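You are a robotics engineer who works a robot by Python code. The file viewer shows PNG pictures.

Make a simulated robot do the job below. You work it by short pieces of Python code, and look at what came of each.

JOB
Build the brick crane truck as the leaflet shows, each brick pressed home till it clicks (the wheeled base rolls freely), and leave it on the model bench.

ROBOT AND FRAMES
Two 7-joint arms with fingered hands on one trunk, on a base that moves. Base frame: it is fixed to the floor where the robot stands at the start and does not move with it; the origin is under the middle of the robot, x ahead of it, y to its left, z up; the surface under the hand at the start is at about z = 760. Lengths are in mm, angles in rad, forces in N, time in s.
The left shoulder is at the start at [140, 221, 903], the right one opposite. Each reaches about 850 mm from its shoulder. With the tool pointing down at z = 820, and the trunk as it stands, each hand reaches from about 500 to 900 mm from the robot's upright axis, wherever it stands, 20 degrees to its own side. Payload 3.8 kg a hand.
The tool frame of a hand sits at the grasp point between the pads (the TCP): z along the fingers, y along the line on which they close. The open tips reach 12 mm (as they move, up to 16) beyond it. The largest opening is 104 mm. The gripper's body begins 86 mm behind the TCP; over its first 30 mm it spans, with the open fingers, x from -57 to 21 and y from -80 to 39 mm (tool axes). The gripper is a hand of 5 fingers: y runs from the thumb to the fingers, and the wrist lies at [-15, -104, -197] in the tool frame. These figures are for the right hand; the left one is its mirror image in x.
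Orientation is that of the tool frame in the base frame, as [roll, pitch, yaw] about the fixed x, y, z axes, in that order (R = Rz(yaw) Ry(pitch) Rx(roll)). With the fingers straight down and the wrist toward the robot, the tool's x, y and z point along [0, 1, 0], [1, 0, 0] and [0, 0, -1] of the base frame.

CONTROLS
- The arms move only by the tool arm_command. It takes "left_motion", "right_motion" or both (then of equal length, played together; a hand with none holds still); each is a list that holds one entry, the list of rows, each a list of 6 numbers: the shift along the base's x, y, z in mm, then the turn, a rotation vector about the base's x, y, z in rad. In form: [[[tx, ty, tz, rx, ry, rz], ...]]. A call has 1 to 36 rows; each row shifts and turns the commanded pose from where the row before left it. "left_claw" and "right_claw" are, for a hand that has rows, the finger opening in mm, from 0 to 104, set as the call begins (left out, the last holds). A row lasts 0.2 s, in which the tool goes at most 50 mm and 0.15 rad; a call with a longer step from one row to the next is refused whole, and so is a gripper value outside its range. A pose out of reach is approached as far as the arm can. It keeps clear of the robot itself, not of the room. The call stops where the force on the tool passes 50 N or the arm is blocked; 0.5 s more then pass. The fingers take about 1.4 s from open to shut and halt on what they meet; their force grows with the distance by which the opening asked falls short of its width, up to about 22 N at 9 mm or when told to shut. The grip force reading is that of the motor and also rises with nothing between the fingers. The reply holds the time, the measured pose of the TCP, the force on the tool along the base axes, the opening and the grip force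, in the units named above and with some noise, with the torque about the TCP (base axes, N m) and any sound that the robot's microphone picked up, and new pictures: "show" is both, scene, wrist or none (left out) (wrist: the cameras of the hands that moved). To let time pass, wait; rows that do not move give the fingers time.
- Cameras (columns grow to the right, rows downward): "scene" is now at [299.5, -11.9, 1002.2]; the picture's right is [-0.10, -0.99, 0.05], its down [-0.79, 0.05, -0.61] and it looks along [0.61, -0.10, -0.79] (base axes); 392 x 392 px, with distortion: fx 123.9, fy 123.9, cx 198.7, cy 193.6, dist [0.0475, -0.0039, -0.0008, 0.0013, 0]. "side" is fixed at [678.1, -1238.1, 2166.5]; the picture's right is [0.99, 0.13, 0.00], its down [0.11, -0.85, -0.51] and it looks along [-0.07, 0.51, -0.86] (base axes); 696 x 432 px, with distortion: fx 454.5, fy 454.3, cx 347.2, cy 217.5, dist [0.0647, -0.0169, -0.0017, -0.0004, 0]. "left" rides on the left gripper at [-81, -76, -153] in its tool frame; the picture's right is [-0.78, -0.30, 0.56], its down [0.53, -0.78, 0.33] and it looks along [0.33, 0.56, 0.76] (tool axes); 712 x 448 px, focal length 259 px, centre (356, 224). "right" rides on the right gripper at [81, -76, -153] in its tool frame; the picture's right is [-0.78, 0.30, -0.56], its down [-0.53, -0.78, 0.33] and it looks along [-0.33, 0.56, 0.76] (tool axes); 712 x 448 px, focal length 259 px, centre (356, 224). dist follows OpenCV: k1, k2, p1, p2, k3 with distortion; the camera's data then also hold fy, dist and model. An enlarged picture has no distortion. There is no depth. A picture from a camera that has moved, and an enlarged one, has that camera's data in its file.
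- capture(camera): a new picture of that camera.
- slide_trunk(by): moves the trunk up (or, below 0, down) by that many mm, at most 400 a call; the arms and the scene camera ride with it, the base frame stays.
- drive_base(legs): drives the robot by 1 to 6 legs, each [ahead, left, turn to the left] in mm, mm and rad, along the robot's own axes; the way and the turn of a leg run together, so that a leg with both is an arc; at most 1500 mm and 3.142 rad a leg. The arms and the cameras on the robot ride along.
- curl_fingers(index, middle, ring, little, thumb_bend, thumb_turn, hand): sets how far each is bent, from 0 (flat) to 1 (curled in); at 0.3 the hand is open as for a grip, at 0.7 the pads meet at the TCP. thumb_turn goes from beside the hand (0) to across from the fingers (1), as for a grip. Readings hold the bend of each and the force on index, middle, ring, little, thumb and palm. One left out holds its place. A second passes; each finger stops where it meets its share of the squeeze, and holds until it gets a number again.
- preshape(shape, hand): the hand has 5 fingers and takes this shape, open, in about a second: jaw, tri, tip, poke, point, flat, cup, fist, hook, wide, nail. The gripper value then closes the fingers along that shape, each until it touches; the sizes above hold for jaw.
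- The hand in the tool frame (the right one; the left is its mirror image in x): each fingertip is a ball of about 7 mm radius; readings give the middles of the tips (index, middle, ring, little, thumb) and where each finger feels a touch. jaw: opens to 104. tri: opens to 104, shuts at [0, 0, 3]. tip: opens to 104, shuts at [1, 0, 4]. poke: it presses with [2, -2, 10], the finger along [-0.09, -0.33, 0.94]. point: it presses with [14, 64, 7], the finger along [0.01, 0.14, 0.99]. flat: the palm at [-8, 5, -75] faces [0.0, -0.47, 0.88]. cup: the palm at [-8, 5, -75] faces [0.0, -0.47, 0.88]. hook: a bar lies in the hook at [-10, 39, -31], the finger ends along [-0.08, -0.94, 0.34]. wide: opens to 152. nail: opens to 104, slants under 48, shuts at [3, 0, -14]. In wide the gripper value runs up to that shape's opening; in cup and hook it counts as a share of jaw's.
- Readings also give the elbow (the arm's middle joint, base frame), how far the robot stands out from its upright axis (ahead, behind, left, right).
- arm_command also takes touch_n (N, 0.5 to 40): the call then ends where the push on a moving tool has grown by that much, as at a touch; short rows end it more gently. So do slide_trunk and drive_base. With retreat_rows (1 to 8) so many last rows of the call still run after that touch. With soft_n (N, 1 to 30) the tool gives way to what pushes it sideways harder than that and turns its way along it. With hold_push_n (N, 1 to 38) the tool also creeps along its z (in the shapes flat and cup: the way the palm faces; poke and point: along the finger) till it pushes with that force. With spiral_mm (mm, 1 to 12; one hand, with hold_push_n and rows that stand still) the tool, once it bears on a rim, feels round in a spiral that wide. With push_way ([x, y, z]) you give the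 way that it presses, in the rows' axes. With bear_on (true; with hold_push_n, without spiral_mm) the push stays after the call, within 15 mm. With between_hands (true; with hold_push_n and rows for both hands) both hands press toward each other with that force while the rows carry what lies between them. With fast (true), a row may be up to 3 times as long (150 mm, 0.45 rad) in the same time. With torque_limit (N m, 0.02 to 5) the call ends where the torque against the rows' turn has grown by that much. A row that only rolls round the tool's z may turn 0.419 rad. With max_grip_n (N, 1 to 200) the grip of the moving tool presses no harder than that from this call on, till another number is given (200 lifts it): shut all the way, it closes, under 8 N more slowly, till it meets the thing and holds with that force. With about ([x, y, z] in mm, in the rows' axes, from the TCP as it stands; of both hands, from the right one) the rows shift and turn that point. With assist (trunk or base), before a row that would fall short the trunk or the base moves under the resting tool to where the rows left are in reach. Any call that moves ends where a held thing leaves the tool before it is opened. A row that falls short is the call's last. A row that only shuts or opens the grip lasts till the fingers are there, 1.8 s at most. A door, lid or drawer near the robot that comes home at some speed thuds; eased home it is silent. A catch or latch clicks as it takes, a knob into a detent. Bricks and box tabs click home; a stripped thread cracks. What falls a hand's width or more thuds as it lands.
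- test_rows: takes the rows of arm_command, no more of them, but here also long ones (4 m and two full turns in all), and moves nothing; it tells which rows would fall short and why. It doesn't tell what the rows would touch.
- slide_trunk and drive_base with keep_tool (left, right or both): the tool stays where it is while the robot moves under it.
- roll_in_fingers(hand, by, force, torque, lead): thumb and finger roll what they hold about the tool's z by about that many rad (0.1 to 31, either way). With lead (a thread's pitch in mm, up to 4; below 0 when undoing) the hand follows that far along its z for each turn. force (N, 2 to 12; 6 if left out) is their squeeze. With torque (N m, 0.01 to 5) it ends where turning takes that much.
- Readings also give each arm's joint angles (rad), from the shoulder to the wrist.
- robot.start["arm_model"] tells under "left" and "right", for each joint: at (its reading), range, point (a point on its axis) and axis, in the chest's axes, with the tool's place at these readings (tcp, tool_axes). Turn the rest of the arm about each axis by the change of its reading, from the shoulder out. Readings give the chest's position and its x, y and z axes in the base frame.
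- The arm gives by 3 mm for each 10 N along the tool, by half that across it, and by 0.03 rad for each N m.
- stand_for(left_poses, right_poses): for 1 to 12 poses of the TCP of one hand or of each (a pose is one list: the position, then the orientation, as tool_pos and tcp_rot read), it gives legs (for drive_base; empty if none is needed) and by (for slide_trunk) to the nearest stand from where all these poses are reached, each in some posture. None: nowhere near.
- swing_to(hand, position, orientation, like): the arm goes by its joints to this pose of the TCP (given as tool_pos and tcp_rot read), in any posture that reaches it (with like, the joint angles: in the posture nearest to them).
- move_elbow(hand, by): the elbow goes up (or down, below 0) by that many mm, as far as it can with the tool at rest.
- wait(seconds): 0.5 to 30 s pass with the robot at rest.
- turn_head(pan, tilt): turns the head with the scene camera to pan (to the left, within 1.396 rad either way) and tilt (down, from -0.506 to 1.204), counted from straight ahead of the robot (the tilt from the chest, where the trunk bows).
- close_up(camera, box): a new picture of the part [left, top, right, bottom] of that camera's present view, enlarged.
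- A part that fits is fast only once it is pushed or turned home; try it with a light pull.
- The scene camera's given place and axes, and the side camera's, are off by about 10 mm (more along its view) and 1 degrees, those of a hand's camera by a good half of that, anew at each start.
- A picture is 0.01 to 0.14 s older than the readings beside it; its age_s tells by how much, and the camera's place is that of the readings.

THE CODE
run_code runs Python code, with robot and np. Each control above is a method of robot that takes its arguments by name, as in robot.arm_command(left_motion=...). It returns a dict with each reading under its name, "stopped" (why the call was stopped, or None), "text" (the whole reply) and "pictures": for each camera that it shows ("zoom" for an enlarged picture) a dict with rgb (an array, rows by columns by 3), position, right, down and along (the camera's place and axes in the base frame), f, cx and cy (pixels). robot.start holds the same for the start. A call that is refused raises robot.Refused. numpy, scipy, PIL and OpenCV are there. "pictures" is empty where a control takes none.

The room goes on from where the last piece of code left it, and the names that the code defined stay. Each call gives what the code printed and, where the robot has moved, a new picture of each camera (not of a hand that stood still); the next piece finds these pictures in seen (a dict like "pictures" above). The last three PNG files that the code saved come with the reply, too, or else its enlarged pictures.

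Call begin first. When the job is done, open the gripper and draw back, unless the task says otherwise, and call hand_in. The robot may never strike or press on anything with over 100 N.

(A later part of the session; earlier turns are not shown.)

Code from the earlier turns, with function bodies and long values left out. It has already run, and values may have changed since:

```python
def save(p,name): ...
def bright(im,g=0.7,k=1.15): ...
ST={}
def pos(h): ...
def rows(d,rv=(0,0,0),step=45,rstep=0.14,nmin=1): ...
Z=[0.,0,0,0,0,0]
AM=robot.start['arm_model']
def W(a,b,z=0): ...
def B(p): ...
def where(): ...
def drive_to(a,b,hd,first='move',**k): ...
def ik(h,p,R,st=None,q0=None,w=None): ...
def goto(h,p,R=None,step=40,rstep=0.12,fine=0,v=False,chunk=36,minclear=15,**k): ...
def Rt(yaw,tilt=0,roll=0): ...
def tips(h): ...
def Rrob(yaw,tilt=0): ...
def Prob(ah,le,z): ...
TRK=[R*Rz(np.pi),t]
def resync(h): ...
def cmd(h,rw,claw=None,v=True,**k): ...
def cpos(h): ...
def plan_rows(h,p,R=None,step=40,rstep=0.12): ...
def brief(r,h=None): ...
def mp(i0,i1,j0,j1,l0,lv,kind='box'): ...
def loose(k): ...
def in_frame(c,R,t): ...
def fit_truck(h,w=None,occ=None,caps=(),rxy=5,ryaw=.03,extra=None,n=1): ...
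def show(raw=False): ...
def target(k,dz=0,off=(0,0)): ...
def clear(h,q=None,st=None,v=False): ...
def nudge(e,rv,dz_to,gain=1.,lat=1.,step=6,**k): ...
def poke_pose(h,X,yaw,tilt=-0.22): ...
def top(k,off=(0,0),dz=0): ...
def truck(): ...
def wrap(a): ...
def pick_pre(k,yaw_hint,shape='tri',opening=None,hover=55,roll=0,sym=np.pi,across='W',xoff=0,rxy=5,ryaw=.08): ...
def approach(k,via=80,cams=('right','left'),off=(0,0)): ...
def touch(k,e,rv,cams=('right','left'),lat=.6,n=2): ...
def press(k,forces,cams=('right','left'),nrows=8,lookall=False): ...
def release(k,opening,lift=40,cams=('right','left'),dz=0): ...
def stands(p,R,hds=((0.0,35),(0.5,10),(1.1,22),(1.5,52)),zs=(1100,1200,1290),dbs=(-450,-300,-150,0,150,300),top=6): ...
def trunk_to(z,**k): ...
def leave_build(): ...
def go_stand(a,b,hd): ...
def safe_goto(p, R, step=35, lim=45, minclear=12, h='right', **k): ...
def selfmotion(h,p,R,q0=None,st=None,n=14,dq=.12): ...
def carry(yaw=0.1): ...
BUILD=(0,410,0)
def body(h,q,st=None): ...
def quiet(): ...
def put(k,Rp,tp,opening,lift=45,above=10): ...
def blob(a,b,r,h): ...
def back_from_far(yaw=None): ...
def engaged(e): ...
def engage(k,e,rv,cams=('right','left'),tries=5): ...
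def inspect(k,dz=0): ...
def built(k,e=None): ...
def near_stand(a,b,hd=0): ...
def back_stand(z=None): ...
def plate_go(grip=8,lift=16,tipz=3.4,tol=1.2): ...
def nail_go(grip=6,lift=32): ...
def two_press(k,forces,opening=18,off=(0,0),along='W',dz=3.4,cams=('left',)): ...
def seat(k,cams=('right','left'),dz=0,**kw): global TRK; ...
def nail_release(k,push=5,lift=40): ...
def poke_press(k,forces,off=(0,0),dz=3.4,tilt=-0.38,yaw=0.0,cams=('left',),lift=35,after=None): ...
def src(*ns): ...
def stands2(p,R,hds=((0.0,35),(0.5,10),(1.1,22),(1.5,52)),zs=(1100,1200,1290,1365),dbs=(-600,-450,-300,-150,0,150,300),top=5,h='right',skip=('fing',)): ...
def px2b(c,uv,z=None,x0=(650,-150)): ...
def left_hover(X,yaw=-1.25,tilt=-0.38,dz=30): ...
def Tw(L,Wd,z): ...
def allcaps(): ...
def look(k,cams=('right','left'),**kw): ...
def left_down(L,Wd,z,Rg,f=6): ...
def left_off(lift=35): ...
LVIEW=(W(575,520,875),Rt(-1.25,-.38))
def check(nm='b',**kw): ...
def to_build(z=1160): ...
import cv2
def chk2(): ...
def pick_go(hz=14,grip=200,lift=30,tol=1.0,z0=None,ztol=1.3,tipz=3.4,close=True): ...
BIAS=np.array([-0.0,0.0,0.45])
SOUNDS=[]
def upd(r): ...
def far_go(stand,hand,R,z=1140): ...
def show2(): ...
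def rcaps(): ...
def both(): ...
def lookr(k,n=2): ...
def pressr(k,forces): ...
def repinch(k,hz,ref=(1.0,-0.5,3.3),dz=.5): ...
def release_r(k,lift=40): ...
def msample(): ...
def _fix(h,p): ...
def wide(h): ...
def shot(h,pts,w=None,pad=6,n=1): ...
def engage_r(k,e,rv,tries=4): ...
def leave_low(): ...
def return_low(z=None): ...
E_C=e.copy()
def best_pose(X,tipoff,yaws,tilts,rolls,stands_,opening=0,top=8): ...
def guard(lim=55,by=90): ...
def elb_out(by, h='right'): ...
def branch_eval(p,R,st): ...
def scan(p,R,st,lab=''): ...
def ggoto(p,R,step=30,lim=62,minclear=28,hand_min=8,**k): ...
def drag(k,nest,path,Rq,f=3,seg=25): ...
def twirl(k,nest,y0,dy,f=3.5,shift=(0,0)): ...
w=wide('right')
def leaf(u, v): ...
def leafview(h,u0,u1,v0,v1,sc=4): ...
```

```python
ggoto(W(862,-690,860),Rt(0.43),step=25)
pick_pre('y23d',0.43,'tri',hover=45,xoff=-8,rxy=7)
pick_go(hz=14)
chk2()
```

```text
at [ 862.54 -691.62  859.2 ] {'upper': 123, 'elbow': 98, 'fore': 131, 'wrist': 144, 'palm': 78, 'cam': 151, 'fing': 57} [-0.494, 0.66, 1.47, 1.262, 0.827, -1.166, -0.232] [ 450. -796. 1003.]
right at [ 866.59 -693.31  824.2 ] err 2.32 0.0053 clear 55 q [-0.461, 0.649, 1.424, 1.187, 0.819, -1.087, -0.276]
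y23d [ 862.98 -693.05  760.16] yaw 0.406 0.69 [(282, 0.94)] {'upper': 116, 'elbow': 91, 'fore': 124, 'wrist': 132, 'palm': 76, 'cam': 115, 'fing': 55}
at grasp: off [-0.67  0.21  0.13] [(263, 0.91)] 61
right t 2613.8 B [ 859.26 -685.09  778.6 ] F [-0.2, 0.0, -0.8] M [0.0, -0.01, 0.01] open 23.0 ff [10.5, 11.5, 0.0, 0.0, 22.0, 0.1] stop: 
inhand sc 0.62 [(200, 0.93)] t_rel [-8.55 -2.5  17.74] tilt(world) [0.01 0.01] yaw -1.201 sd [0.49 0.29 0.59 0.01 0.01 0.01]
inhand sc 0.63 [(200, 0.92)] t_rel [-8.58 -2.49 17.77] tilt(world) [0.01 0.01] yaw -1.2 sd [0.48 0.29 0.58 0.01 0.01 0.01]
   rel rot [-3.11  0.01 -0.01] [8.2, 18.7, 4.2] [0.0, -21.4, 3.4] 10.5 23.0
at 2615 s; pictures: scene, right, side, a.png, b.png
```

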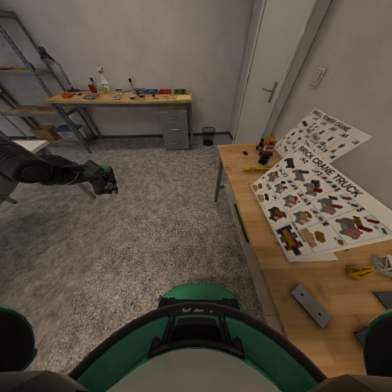

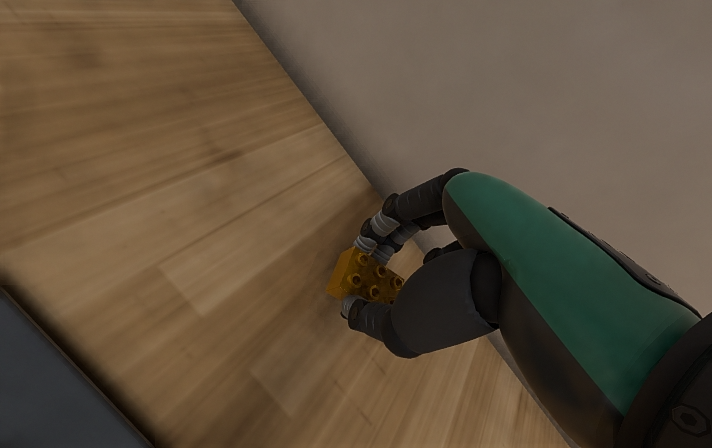

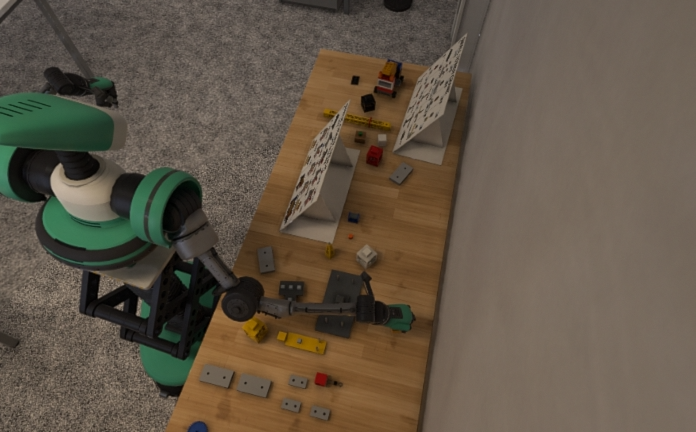

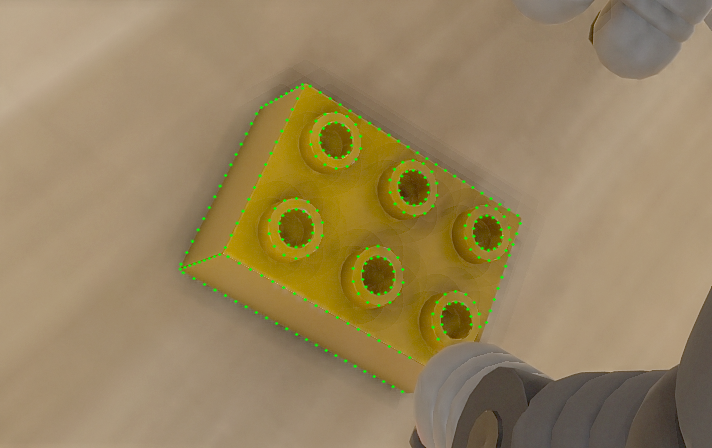

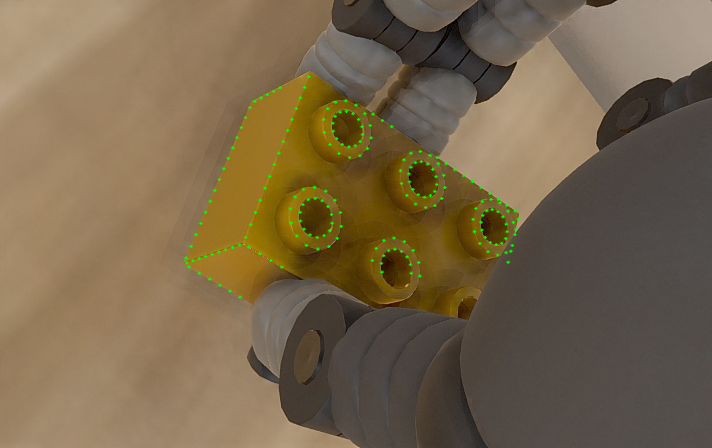

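```python
ggoto(W(840,-650,950),Rt(0.5),step=30)
back_from_far(0.7)
w=where();drive_to(-100,w[1],w[2]);drive_to(-100,w[1],0)
drive_to(-100,BUILD[1],0)
to_build(1180)
chk2();both()
print(LVIEW[0],B(LVIEW[0]),BIAS,E_C)
```

```text
at [ 838.79 -651.16  949.1 ] {'upper': 138, 'elbow': 113, 'fore': 146, 'wrist': 162, 'palm': 99, 'cam': 211, 'fing': 77} [-0.532, 0.717, 1.538, 1.473, 0.843, -1.395, -0.133] [ 466. -799. 1022.]
right at [ 838.36 -653.23  959.1 ] {'upper': 141, 'elbow': 116, 'fore': 149, 'wrist': 162, 'palm': 100, 'cam': 211, 'fing': 78} [-0.539, 0.728, 1.557, 1.478, 0.848, -1.417, -0.131]
trunk 1364.9 stop: None clear 723 79
right at [ 777.72 -619.91 1141.6 ] {'upper': 275, 'elbow': 250, 'fore': 230, 'wrist': 212, 'palm': 159, 'cam': 279, 'fing': 136} [-0.34, 0.621, 1.466, 1.717, 0.717, -1.613, -0.272]
drive -> [-154.25 -686.19    1.49] stop: None []
None [-0.037, 0.6, 1.485, 1.714, 0.483, -1.742, -0.457] [ 256.78 -711.32 1141.4 ] 166
right at [  50.57 -210.12 1145.8 ] err 2.84 0.0055 clear 334 q [0.468, 0.232, -0.22, 2.018, 0.241, -1.773, 0.234]
drive -> [ -94.35 -689.25    1.5 ] stop: None []
drive -> [-101.28 -684.     -0.01] stop: None []
drive -> [-100.03  401.82   -0.01] stop: None []
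drive -> [  0.34 412.42  -0.01] stop: None []
trunk 1178.9 stop: None clear 438 128
build [492.35 239.14 961.7 ] [0.524, 0.271, -0.22, 2.15, 0.269, -1.831, 0.279] 125 186
inhand sc 0.63 [(195, 0.92)] t_rel [-8.25 -3.21 16.79] tilt(world) [ 0.01 -0.  ] yaw -1.507 sd [0.47 0.44 0.64 0.01 0.01 0.01]
   rel rot [-3.12 -0.   -0.01] [8.9, 17.1, 4.1] [0.7, -21.5, 2.8] 10.9 21.9
[('right', [627.4, 321.6, 792.3], -1.6973, 0.66), ('left', [627.9, 321.9, 791.2], -1.6976, 0.55)] [492.4 239.1 961.7] [492.4 239.1 961.7] [0.524, 0.271, -0.22, 2.15, 0.269, -1.831, 0.279]
[637.56 441.07 875.  ] [575. 520. 875.] [-0.    0.    0.45] [ 0.1  -0.34  0.61]
at 2655 s; pictures: scene, right, left, side, b.png
```

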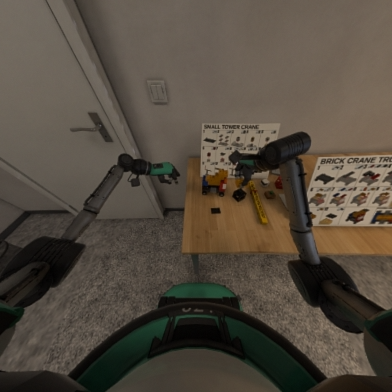

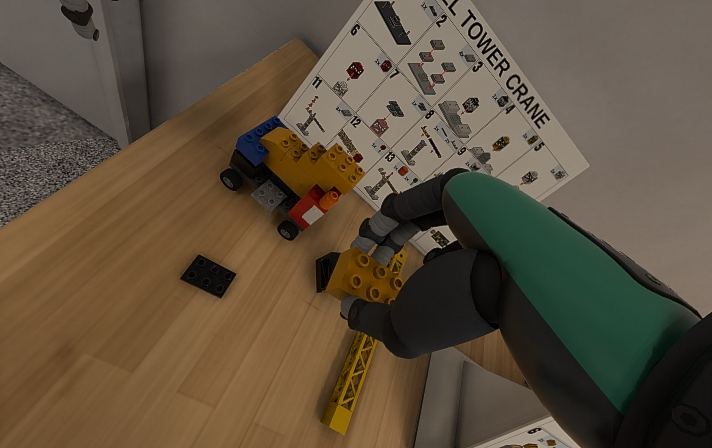

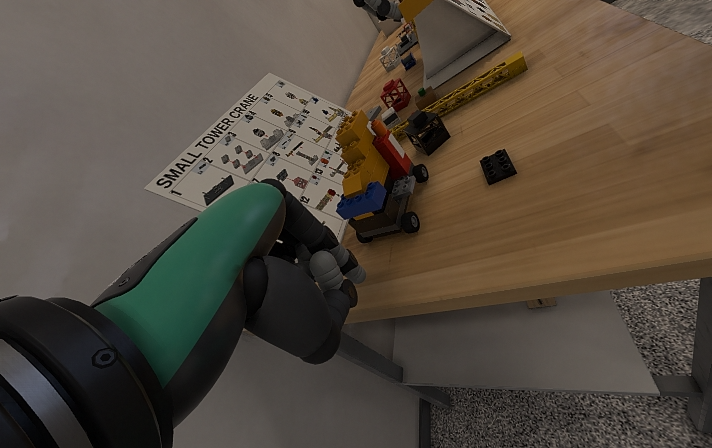

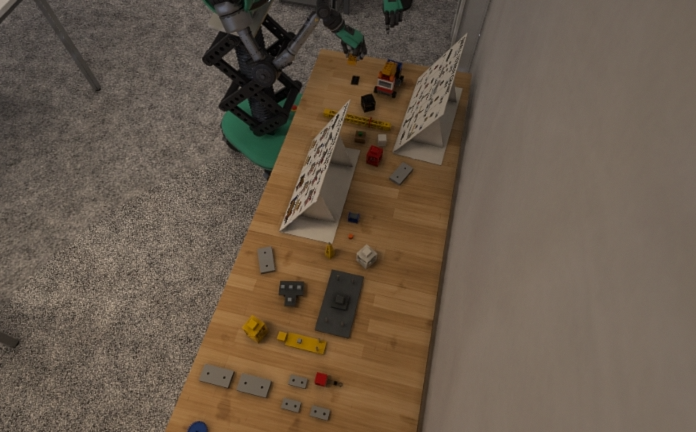

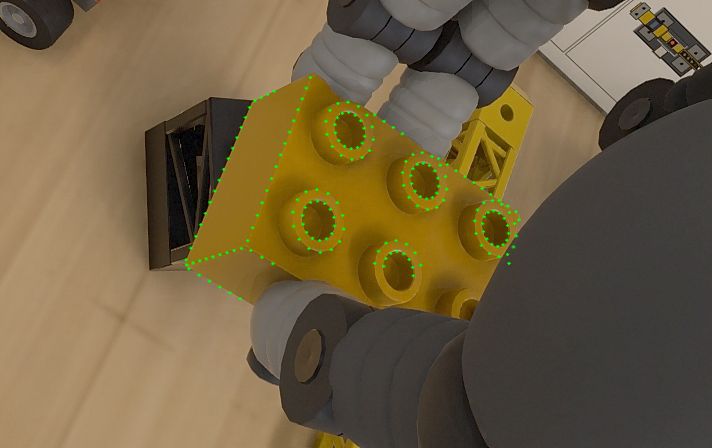

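```python
BIAS=np.array([0.05,-0.33,0.55])
tipL=np.array(ST['left_fingertips'][0]);print(ST['left_fingertips'])
X=Tw(7,0,100.5)
for yaw in (-1.0,-1.25,-1.45):
    for tilt in (-.45,-.6):
        Rl=Rt(yaw,tilt);p=X-Rl.apply(tipL);q,e=ik('left',p,Rl,None,q0=ST['left_joint angles'])
        rg=np.array(AM['left']['range'])
        pr,Rr=target('y23d',3.5);qr,er=ik('right',pr,Rr,None,q0=ST['right_joint angles'])
        BL=body('left',q);BR=body('right',qr);dm={}
        for kl in ('palm','cam','wrist'):
            for kr in ('palm','cam','fing','wrist'):
                dm[kl+'-'+kr]=int(np.linalg.norm(BL[kl][0][:,None]-BR[kr][0][None],axis=2).min()-BL[kl][1]-BR[kr][1])
        print(yaw,tilt,round(e,1),np.round(q,2),sorted(dm.items(),key=lambda t:t[1])[:3])
e,rv=approach('y23d',via=25)
show()
```

```text
[[-2.8, 0.4, 2.9], [8.9, -5.1, -47.6], [25.4, -6.6, -55.0], [37.6, -8.7, -61.7], [-6.2, -2.5, -41.5]]
-1.0 -0.45 0.0 [ 0.91  0.16 -0.73  1.24  1.09 -0.77 -0.54] [('palm-cam', 19), ('wrist-cam', 31), ('palm-palm', 32)]
-1.0 -0.6 0.0 [ 0.82  0.17 -0.67  1.27  1.23 -0.65 -0.72] [('palm-cam', 36), ('palm-palm', 45), ('palm-fing', 52)]
-1.25 -0.45 0.0 [ 1.    0.07 -0.64  0.98  1.38 -0.97 -0.99] [('palm-cam', 33), ('palm-palm', 35), ('cam-cam', 39)]
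-1.25 -0.6 0.0 [ 0.93  0.08 -0.57  0.99  1.52 -0.92 -1.16] [('palm-cam', 48), ('palm-palm', 49), ('palm-fing', 54)]
-1.45 -0.45 0.0 [ 1.16 -0.03 -0.59  0.62  1.52 -1.15 -1.32] [('palm-palm', 37), ('palm-fing', 40), ('palm-cam', 45)]
-1.45 -0.6 0.0 [ 1.13 -0.01 -0.57  0.59  1.7  -1.14 -1.46] [('palm-fing', 50), ('palm-palm', 51), ('palm-cam', 57)]
err L,W,z [ 0.1   0.86 26.08] rot [-0.008, 0.002, 0.019] | truck [627.44 321.3  792.18] [('r', 0.66, 0.73), ('l', 0.36, 0.45)] piece 0.65 [(198, 0.96), (199, 0.85)] sd [0.11 0.13 0.07]
err L,W,z [-0.    0.26 14.36] rot [0.001, -0.003, -0.001] | truck [627.44 321.96 791.65] [('r', 0.59, 0.71), ('l', 0.35, 0.48)] piece 0.67 [(200, 0.96), (200, 0.85)] sd [0.11 0.13 0.07]
err L,W,z [ 0.33 -0.23  8.26] rot [0.008, -0.003, -0.002] | truck [627.61 321.52 791.75] [('r', 0.61, 0.73), ('l', 0.38, 0.49)] piece 0.67 [(199, 0.96), (198, 0.84)] sd [0.11 0.14 0.08]
at 2661 s; pictures: scene, right, side, a.png, b.png
```

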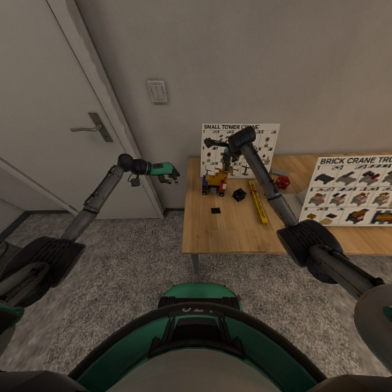

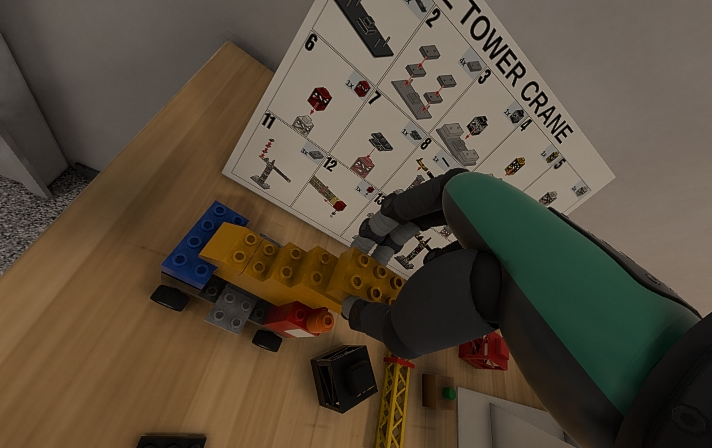

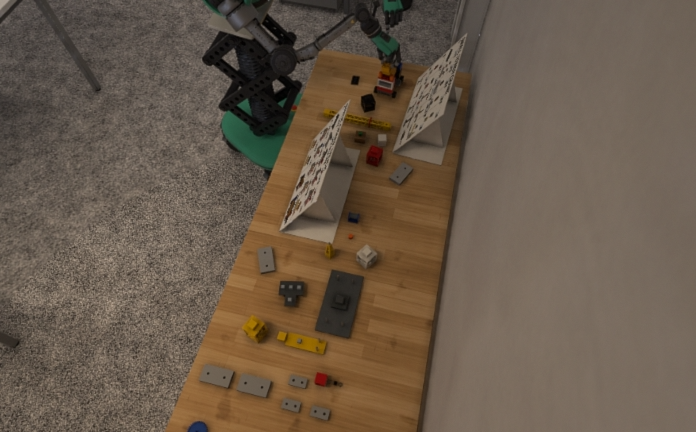

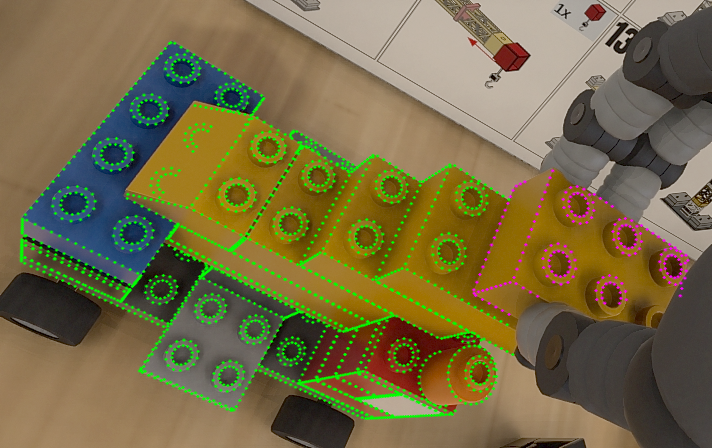

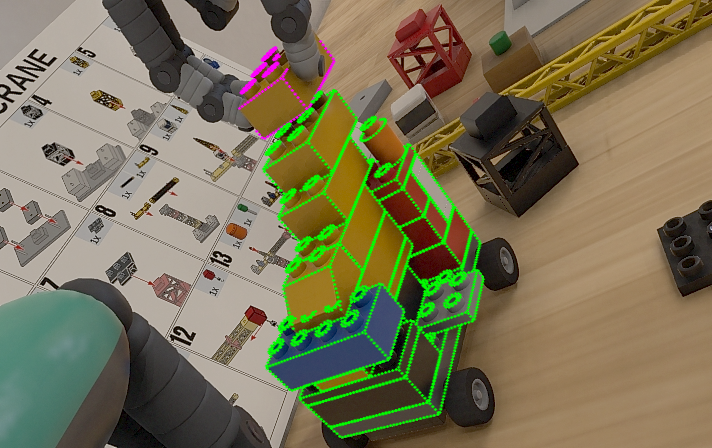

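```python
e,rv=engage('y23d',e,rv)
show()
```

```text
touch F [0.0, 0.2, 0.0] stopped []
err L,W,z [ 0.27 -0.14  3.73] rot [0.011, -0.0, -0.002] | truck [627.24 321.58 792.3 ] [('r', 0.64, 0.75), ('l', 0.41, 0.51)] piece 0.67 [(200, 0.94), (200, 0.85)] sd [0.11 0.15 0.08]
at 2663 s; pictures: scene, right, side, a.png, b.png
```

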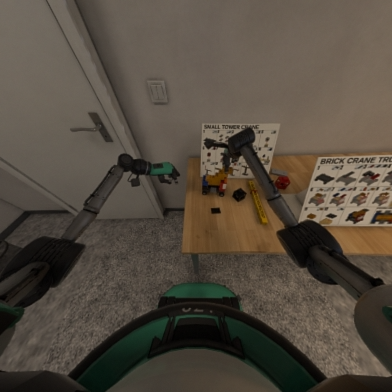

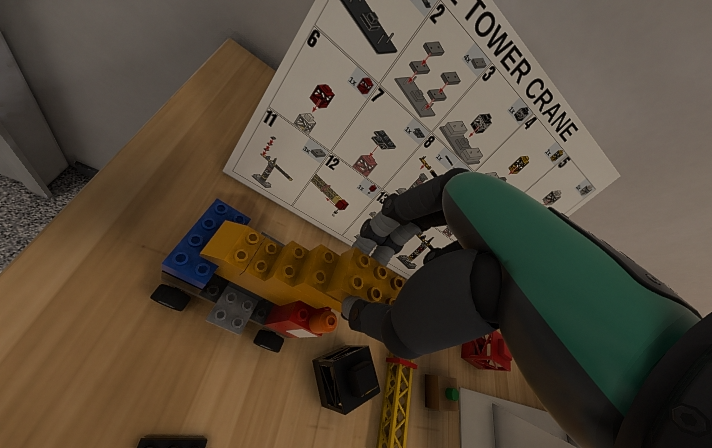

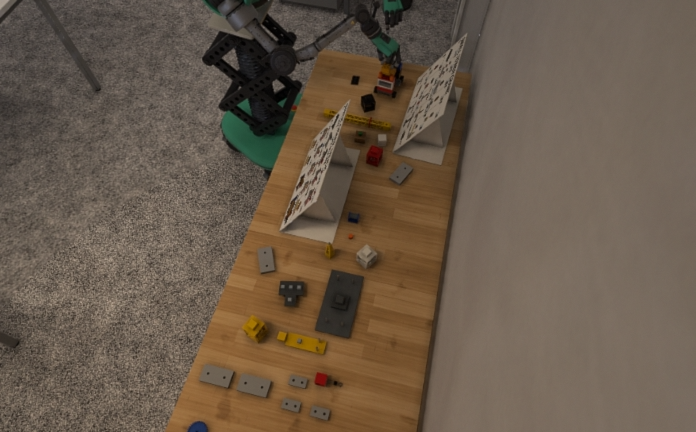

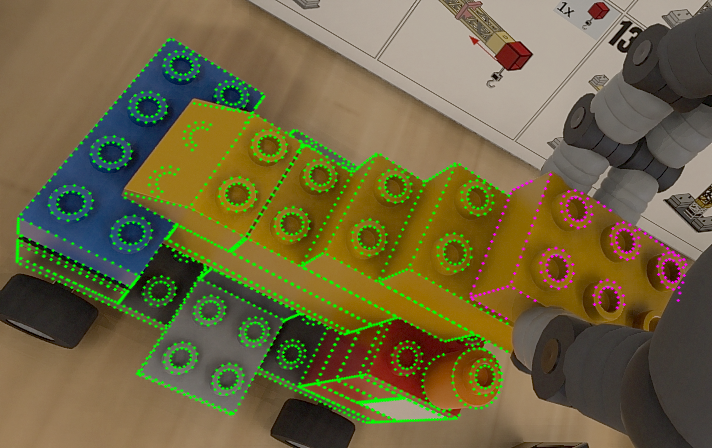

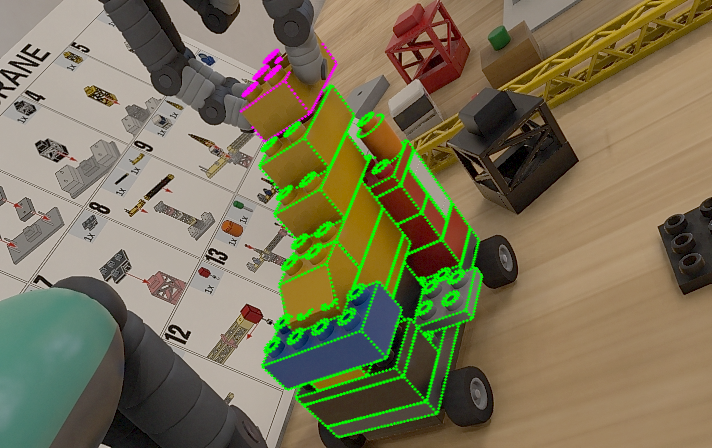

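```python
r=cmd('right',[Z]*5,hold_push_n=3.5,push_way=[0,0,-1])
e,rv=look('y23d',tilts=(0,))
Rl=left_hover(Tw(6,0,100.5),-1.25,-0.6,dz=22)
print(ST['left_wrist_force'],ST['right_wrist_force'],TRK[0].inv().apply(tips('left')[0]-TRK[1]))
e,rv=look('y23d',tilts=(0,));show()
```

```text
right t 2664.0 B [622.26 275.29 921.2 ] F [-0.1, 0.1, 2.7] M [0.02, 0.0, 0.01] open 22.5 ff [11.6, 10.5, 0.0, 0.0, 22.3, 0.1] stop: 
err L,W,z [ 0.23 -0.22  3.69] rot [0.012, 0.003, -0.003] | truck [626.42 322.8  791.96] [('r', 0.62, 0.75), ('l', 0.38, 0.5)] piece 0.67 [(201, 0.94), (201, 0.84)] sd [0.11 0.15 0.08]
left at [628.27 318.84 917.4 ] err 0.96 0.0063 clear 130 q [0.948, 0.087, -0.572, 1.026, 1.494, -0.935, -1.1]
[-0.7, -0.3, 0.0] [-1.2, 0.8, 3.0] [  6.68   0.64 122.81]
err L,W,z [ 0.42 -0.19  3.43] rot [0.012, 0.002, -0.004] | truck [626.44 322.72 791.9 ] [('r', 0.68, 0.71), ('l', 0.53, 0.56)] piece 0.67 [(198, 0.95), (173, 0.95)] sd [0.13 0.17 0.12]
at 2670 s; pictures: scene, left, side, a.png, b.png
```

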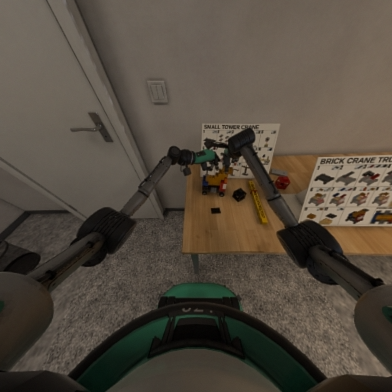

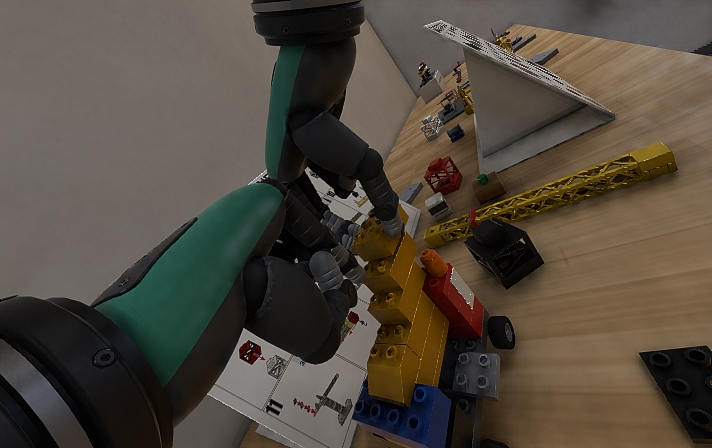

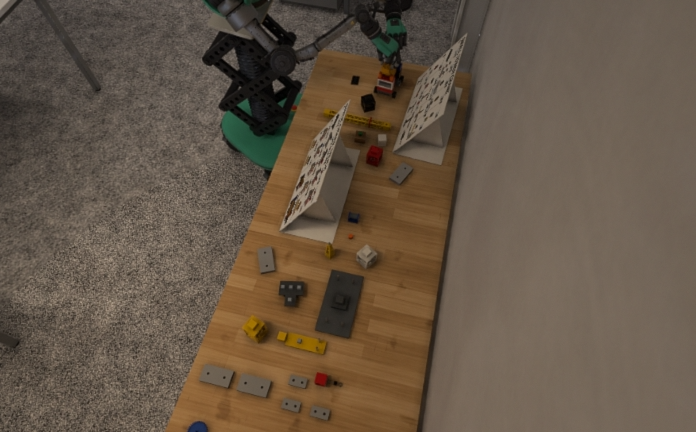

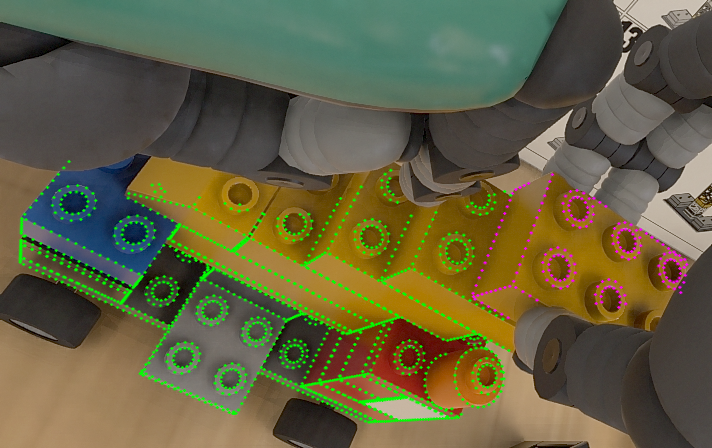

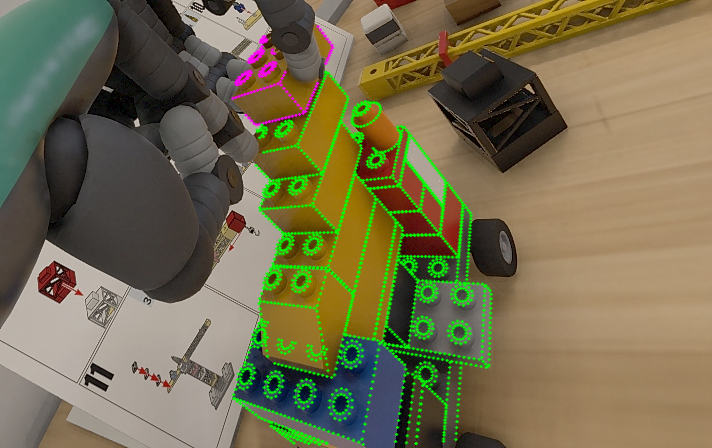

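```python
def left_down2(L,Wd,z,f=8):
    R1,t1,c,sc,info=fit_truck('left',None,None,allcaps(),rxy=6)
    X=R1.apply([L,Wd,z])+t1;d=X+[0,0,9]-tips('left')[0]
    print('truck by left',B(t1),sc,info,'move',d)
    cmd('left',rows(d,step=6)+[Z,Z],v=False)
    R1,t1,c,sc,info=fit_truck('left',None,None,allcaps(),rxy=4)
    X=R1.apply([L,Wd,z])+t1;d=X-tips('left')[0];print('left tip off',R1.inv().apply(d),sc,info)
    cmd('left',rows(np.r_[d[:2]*.7,-3],step=3),v=False)
    r=cmd('left',rows([0,0,d[2]+3-4],step=1.),touch_n=1.5)
    R1,t1,c,sc,info=fit_truck('left',None,None,allcaps(),rxy=4)
    print('tip in truck',R1.inv().apply(tips('left')[0]-t1).round(1),B(t1),info)
left_down2(7,0,100.3)
e,rv=look('y23d',tilts=(0,));show();print(ST['left_wrist_force'],ST['right_wrist_force'])
```

```text
truck by left [626.59 322.95 791.4 ] 0.47 [(2039, 0.59)] move [ -0.55   0.02 -14.61]
left tip off [ 0.32  0.32 -9.29] 0.4 [(2109, 0.56)]
left t 2674.2 B [627.4  318.52 892.5 ] F [0.1, 0.6, 1.0] M [0.01, 0.0, 0.02] open 0.0 ff [1.5, 0.0, 0.0, 0.0, 0.0, 0.0] stop: stopped in row 10 (left hand): the force on the tool changed by as much as was asked; the commanded pose now lies on the row's line, as far along as the tool got
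tip in truck [ 6.  -0.5 98.3] [626.59 321.58 791.98] [(2113, 0.57)]
err L,W,z [ 0.35 -0.21  3.55] rot [0.016, 0.003, -0.003] | truck [626.34 322.61 791.72] [('r', 0.6, 0.66), ('l', 0.54, 0.57)] piece 0.68 [(198, 0.94), (173, 0.95)] sd [0.13 0.15 0.1 ]
[0.1, 0.6, 1.0] [0.3, 0.1, 0.9]
at 2674 s; pictures: scene, left, side, a.png, b.png
```

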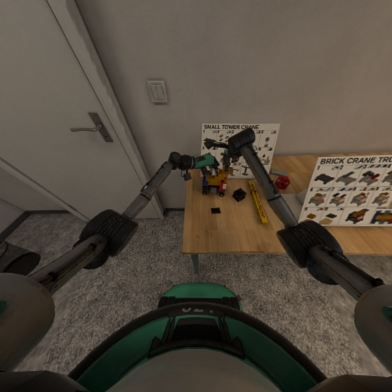

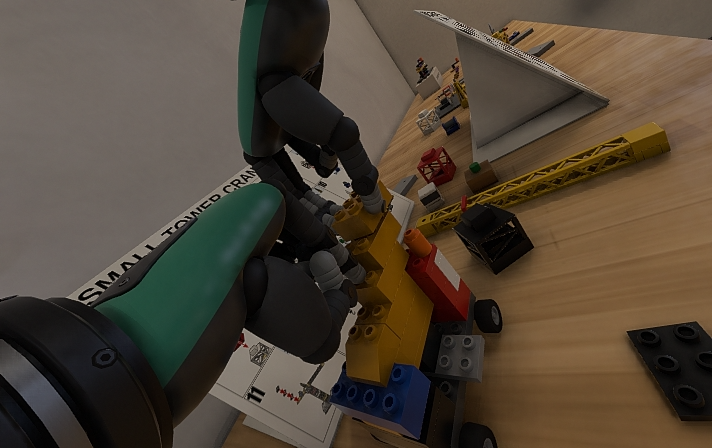

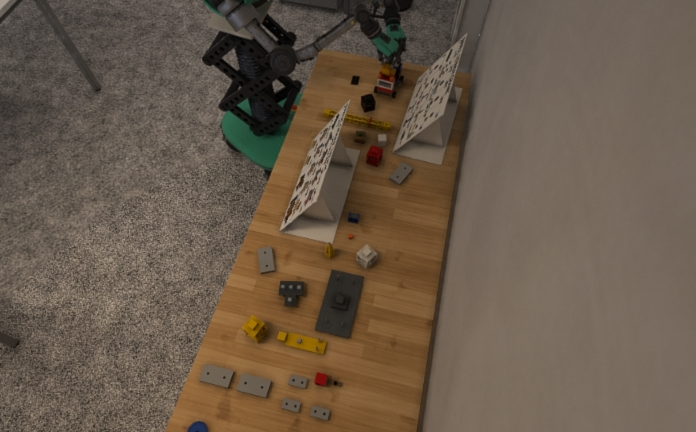

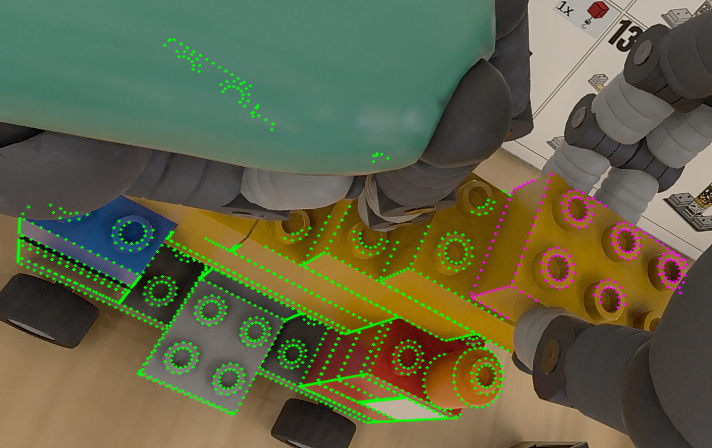

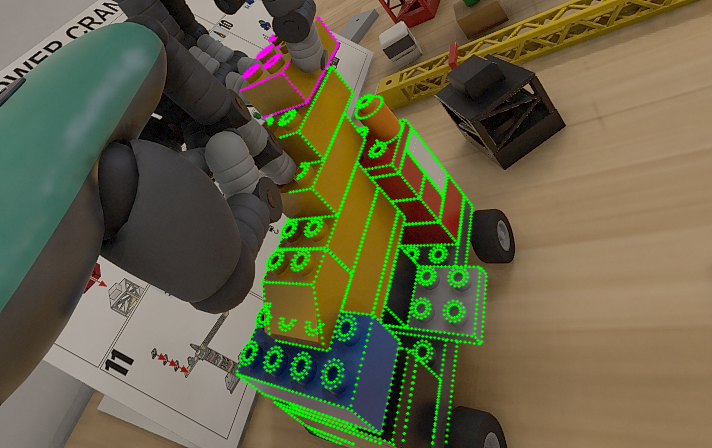

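```python
def F2(lab=''):
    r=upd(robot.wait(seconds=.6));Ri=TRK[0].inv()
    print(lab,'F(L,W,z) left',Ri.apply(r['left_wrist_force']).round(1),'right',Ri.apply(r['right_wrist_force']).round(1),'ff',r['left_finger forces'][0],r['right_finger forces'][0],'tipL',Ri.apply(tips('left')[0]-TRK[1]).round(1),'tipR',Ri.apply(tips('right')[0]-TRK[1]).round(1))
    return Ri.apply(r['left_wrist_force']),Ri.apply(r['right_wrist_force'])
def hp(h,f,n=6,way=(0,0,-1),**k):
    r=cmd(h,[Z]*n,hold_push_n=f,push_way=[float(x) for x in way],v=False,**k)
    if r['stopped']: brief(r,h)
    return r
F2('start')
hp('right',4);F2('r4')
hp('left',5);F2('l5')
e,rv=look('y23d',tilts=(0,))
hp('right',6);F2('r6')
hp('left',9);F2('l9')
e,rv=look('y23d',tilts=(0,));show()
```

```text
start F(L,W,z) left [0.6 1.6 2.3] right [-0.7  0.7  0.7] ff 1.9 11.0 tipL [ 6.1 -0.1 98.1] tipR [ 39.1  19.3 126.4]
r4 F(L,W,z) left [1.1 0.5 0.3] right [0.4 0.  3.4] ff 1.5 9.9 tipL [ 6.3  0.6 98.3] tipR [ 38.   19.9 124.5]
l5 F(L,W,z) left [0.1 0.8 3.5] right [ 0.1 -0.1  3.2] ff 4.9 9.9 tipL [ 6.5  1.1 97.6] tipR [ 38.3  19.8 124.5]
err L,W,z [ 0.37 -0.18  3.39] rot [0.012, -0.002, 0.0] | truck [626.13 322.95 791.51] [('r', 0.56, 0.68), ('l', 0.52, 0.54)] piece 0.67 [(200, 0.94), (178, 0.95)] sd [0.13 0.15 0.1 ]
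r6 F(L,W,z) left [-2.4 -0.7  3.8] right [1.8 0.7 4.8] ff 4.4 10.6 tipL [ 7.6  2.6 95.7] tipR [ 39.2  20.1 124.4]
l9 F(L,W,z) left [-3.6 -4.2  9.5] right [2.6 1.5 4.3] ff 10.4 11.0 tipL [ 8.2  1.4 96.5] tipR [ 40.5  20.4 124.4]
err L,W,z [ 0.48 -0.15  3.38] rot [0.016, -0.014, -0.002] | truck [626.68 320.47 791.63] [('r', 0.57, 0.68), ('l', 0.51, 0.55)] piece 0.67 [(198, 0.94), (177, 0.94)] sd [0.13 0.15 0.1 ]
at 2684 s; pictures: scene, side, a.png, b.png
```

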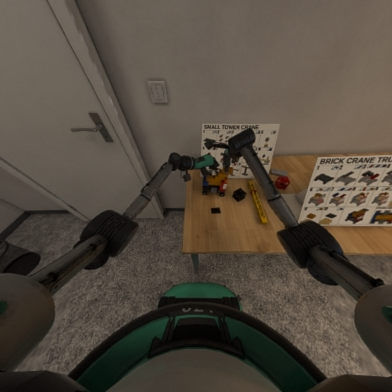

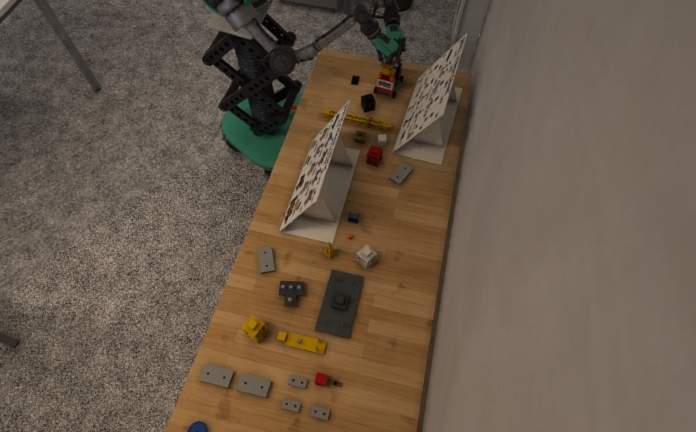

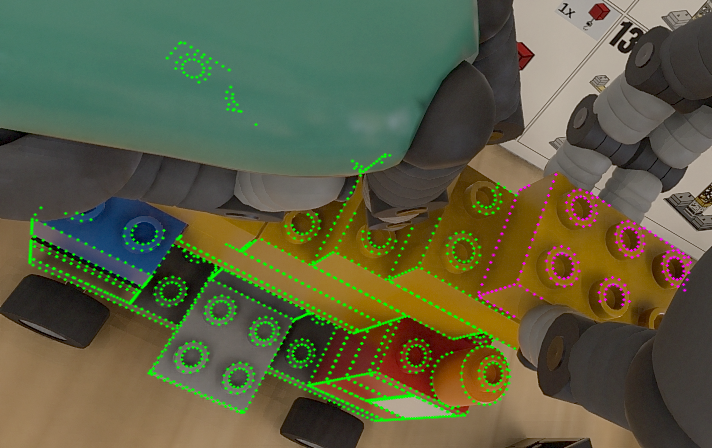

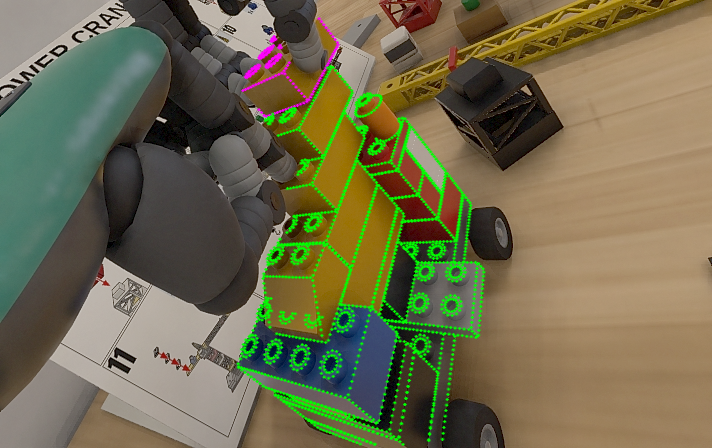

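```python
def shiftT(h,dL,dW,dz=0):
    return cmd(h,[[float(x) for x in np.r_[TRK[0].apply([dL,dW,dz]),0,0,0]],Z],v=False)
FL,FR=F2('now')
for i in range(3):
    if abs(FL[1])<1.8 and abs(FL[0])<3: break
    shiftT('left',np.clip((FL[0]+1)*.15,-.6,.6),np.clip(FL[1]*.2,-.9,.9));FL,FR=F2('adj')
e,rv=look('y23d',tilts=(0,))
```

```text
now F(L,W,z) left [-2.1 -2.5 10.6] right [1.  1.6 4.7] ff 10.6 10.9 tipL [ 4.5  1.  96.2] tipR [ 37.7  19.6 124.4]
adj F(L,W,z) left [-2.3 -1.2  9. ] right [1.4 1.  4.3] ff 10.6 10.9 tipL [ 4.5  1.  96.2] tipR [ 37.7  19.6 124.4]
err L,W,z [ 0.51 -0.16  3.31] rot [0.016, -0.015, -0.003] | truck [626.78 321.17 791.67] [('r', 0.56, 0.66), ('l', 0.51, 0.56)] piece 0.68 [(201, 0.93), (180, 0.93)] sd [0.13 0.15 0.1 ]
at 2686 s; pictures: scene, side, 4578_zoom.png, 4580_zoom.png, 4581_zoom.png
```

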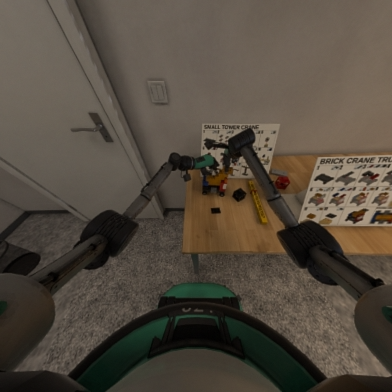

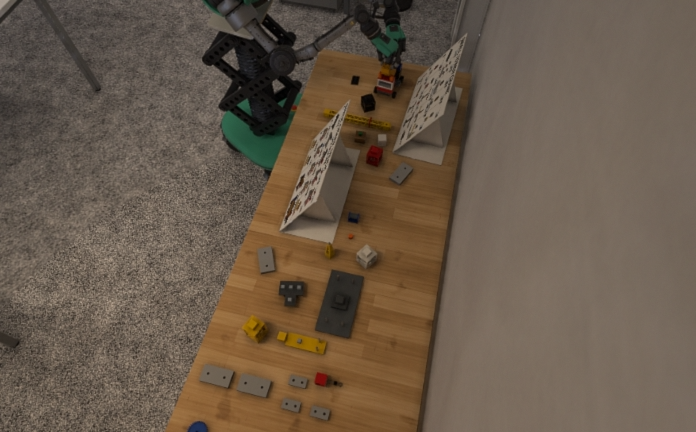

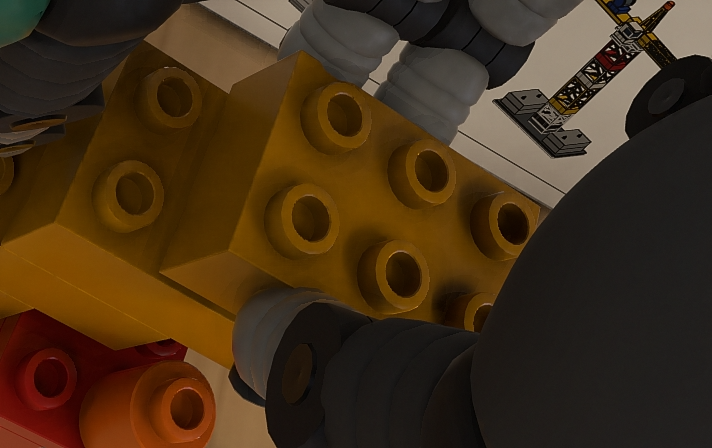

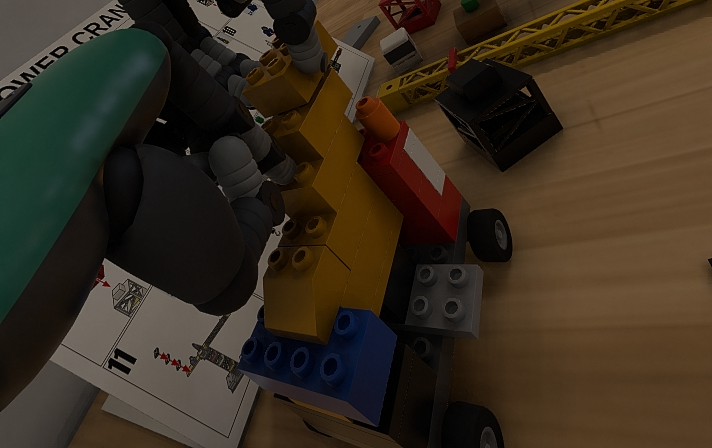

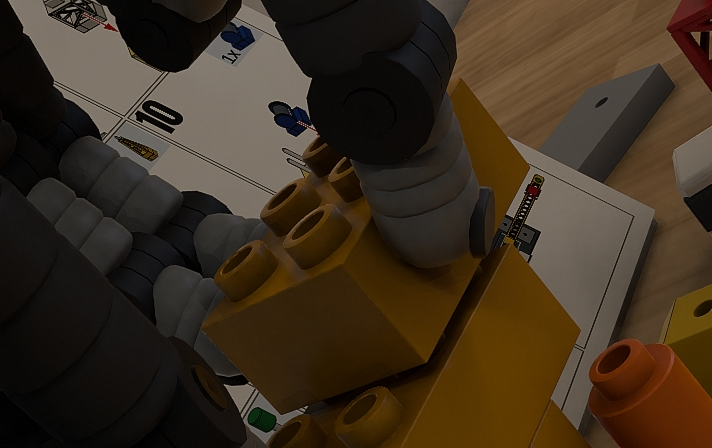

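```python
clicked=False
for f in (8,11,13.5,16):
    r=hp('right',f,n=7);clicked='click' in r['text']
    FL,FR=F2('r%g'%f)
    e,rv=look('y23d',tilts=(0,))
    if clicked or r['stopped'] or abs(rv[1])>.05 or abs(rv[0])>.05 or FL[2]<6: break
print(clicked,SOUNDS[-2:]);show()
```

```text
r8 F(L,W,z) left [-1.4 -0.6  7.7] right [3.2 0.7 7.3] ff 9.8 10.8 tipL [ 5.2  0.6 96.1] tipR [ 38.4  19.6 123.9]
err L,W,z [ 0.5  -0.22  3.38] rot [0.018, -0.025, -0.005] | truck [626.65 320.73 791.53] [('r', 0.55, 0.69), ('l', 0.54, 0.54)] piece 0.66 [(199, 0.93), (177, 0.94)] sd [0.13 0.15 0.1 ]
r11 F(L,W,z) left [-1.9  1.1  8.2] right [1.8 0.8 9.7] ff 9.7 10.9 tipL [ 4.5  0.8 96.1] tipR [ 37.8  20.2 123.1]
err L,W,z [0.81 0.01 0.79] rot [0.019, -0.021, -0.003] | truck [627.71 320.86 793.13] [('r', 0.57, 0.66), ('l', 0.52, 0.54)] piece 0.68 [(194, 0.88), (164, 0.93)] sd [0.14 0.16 0.1 ]
   ## SOUND 2691.7 heard: click
r13.5 F(L,W,z) left [-3.1  2.2  7.5] right [ 3.4 -1.1 13.8] ff 9.3 11.0 tipL [ 4.5 -0.5 96.1] tipR [ 39.5  19.5 121.6]
err L,W,z [ 0.47 -0.14  0.25] rot [0.01, 0.002, -0.002] | truck [627.35 320.45 791.2 ] [('r', 0.56, 0.67), ('l', 0.55, 0.55)] piece 0.65 [(197, 0.93), (165, 0.96)] sd [0.13 0.15 0.1 ]
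True [(2178.8, 'heard: click'), (2691.7, 'heard: click')]
at 2692 s; pictures: scene, right, side, a.png, b.png
```

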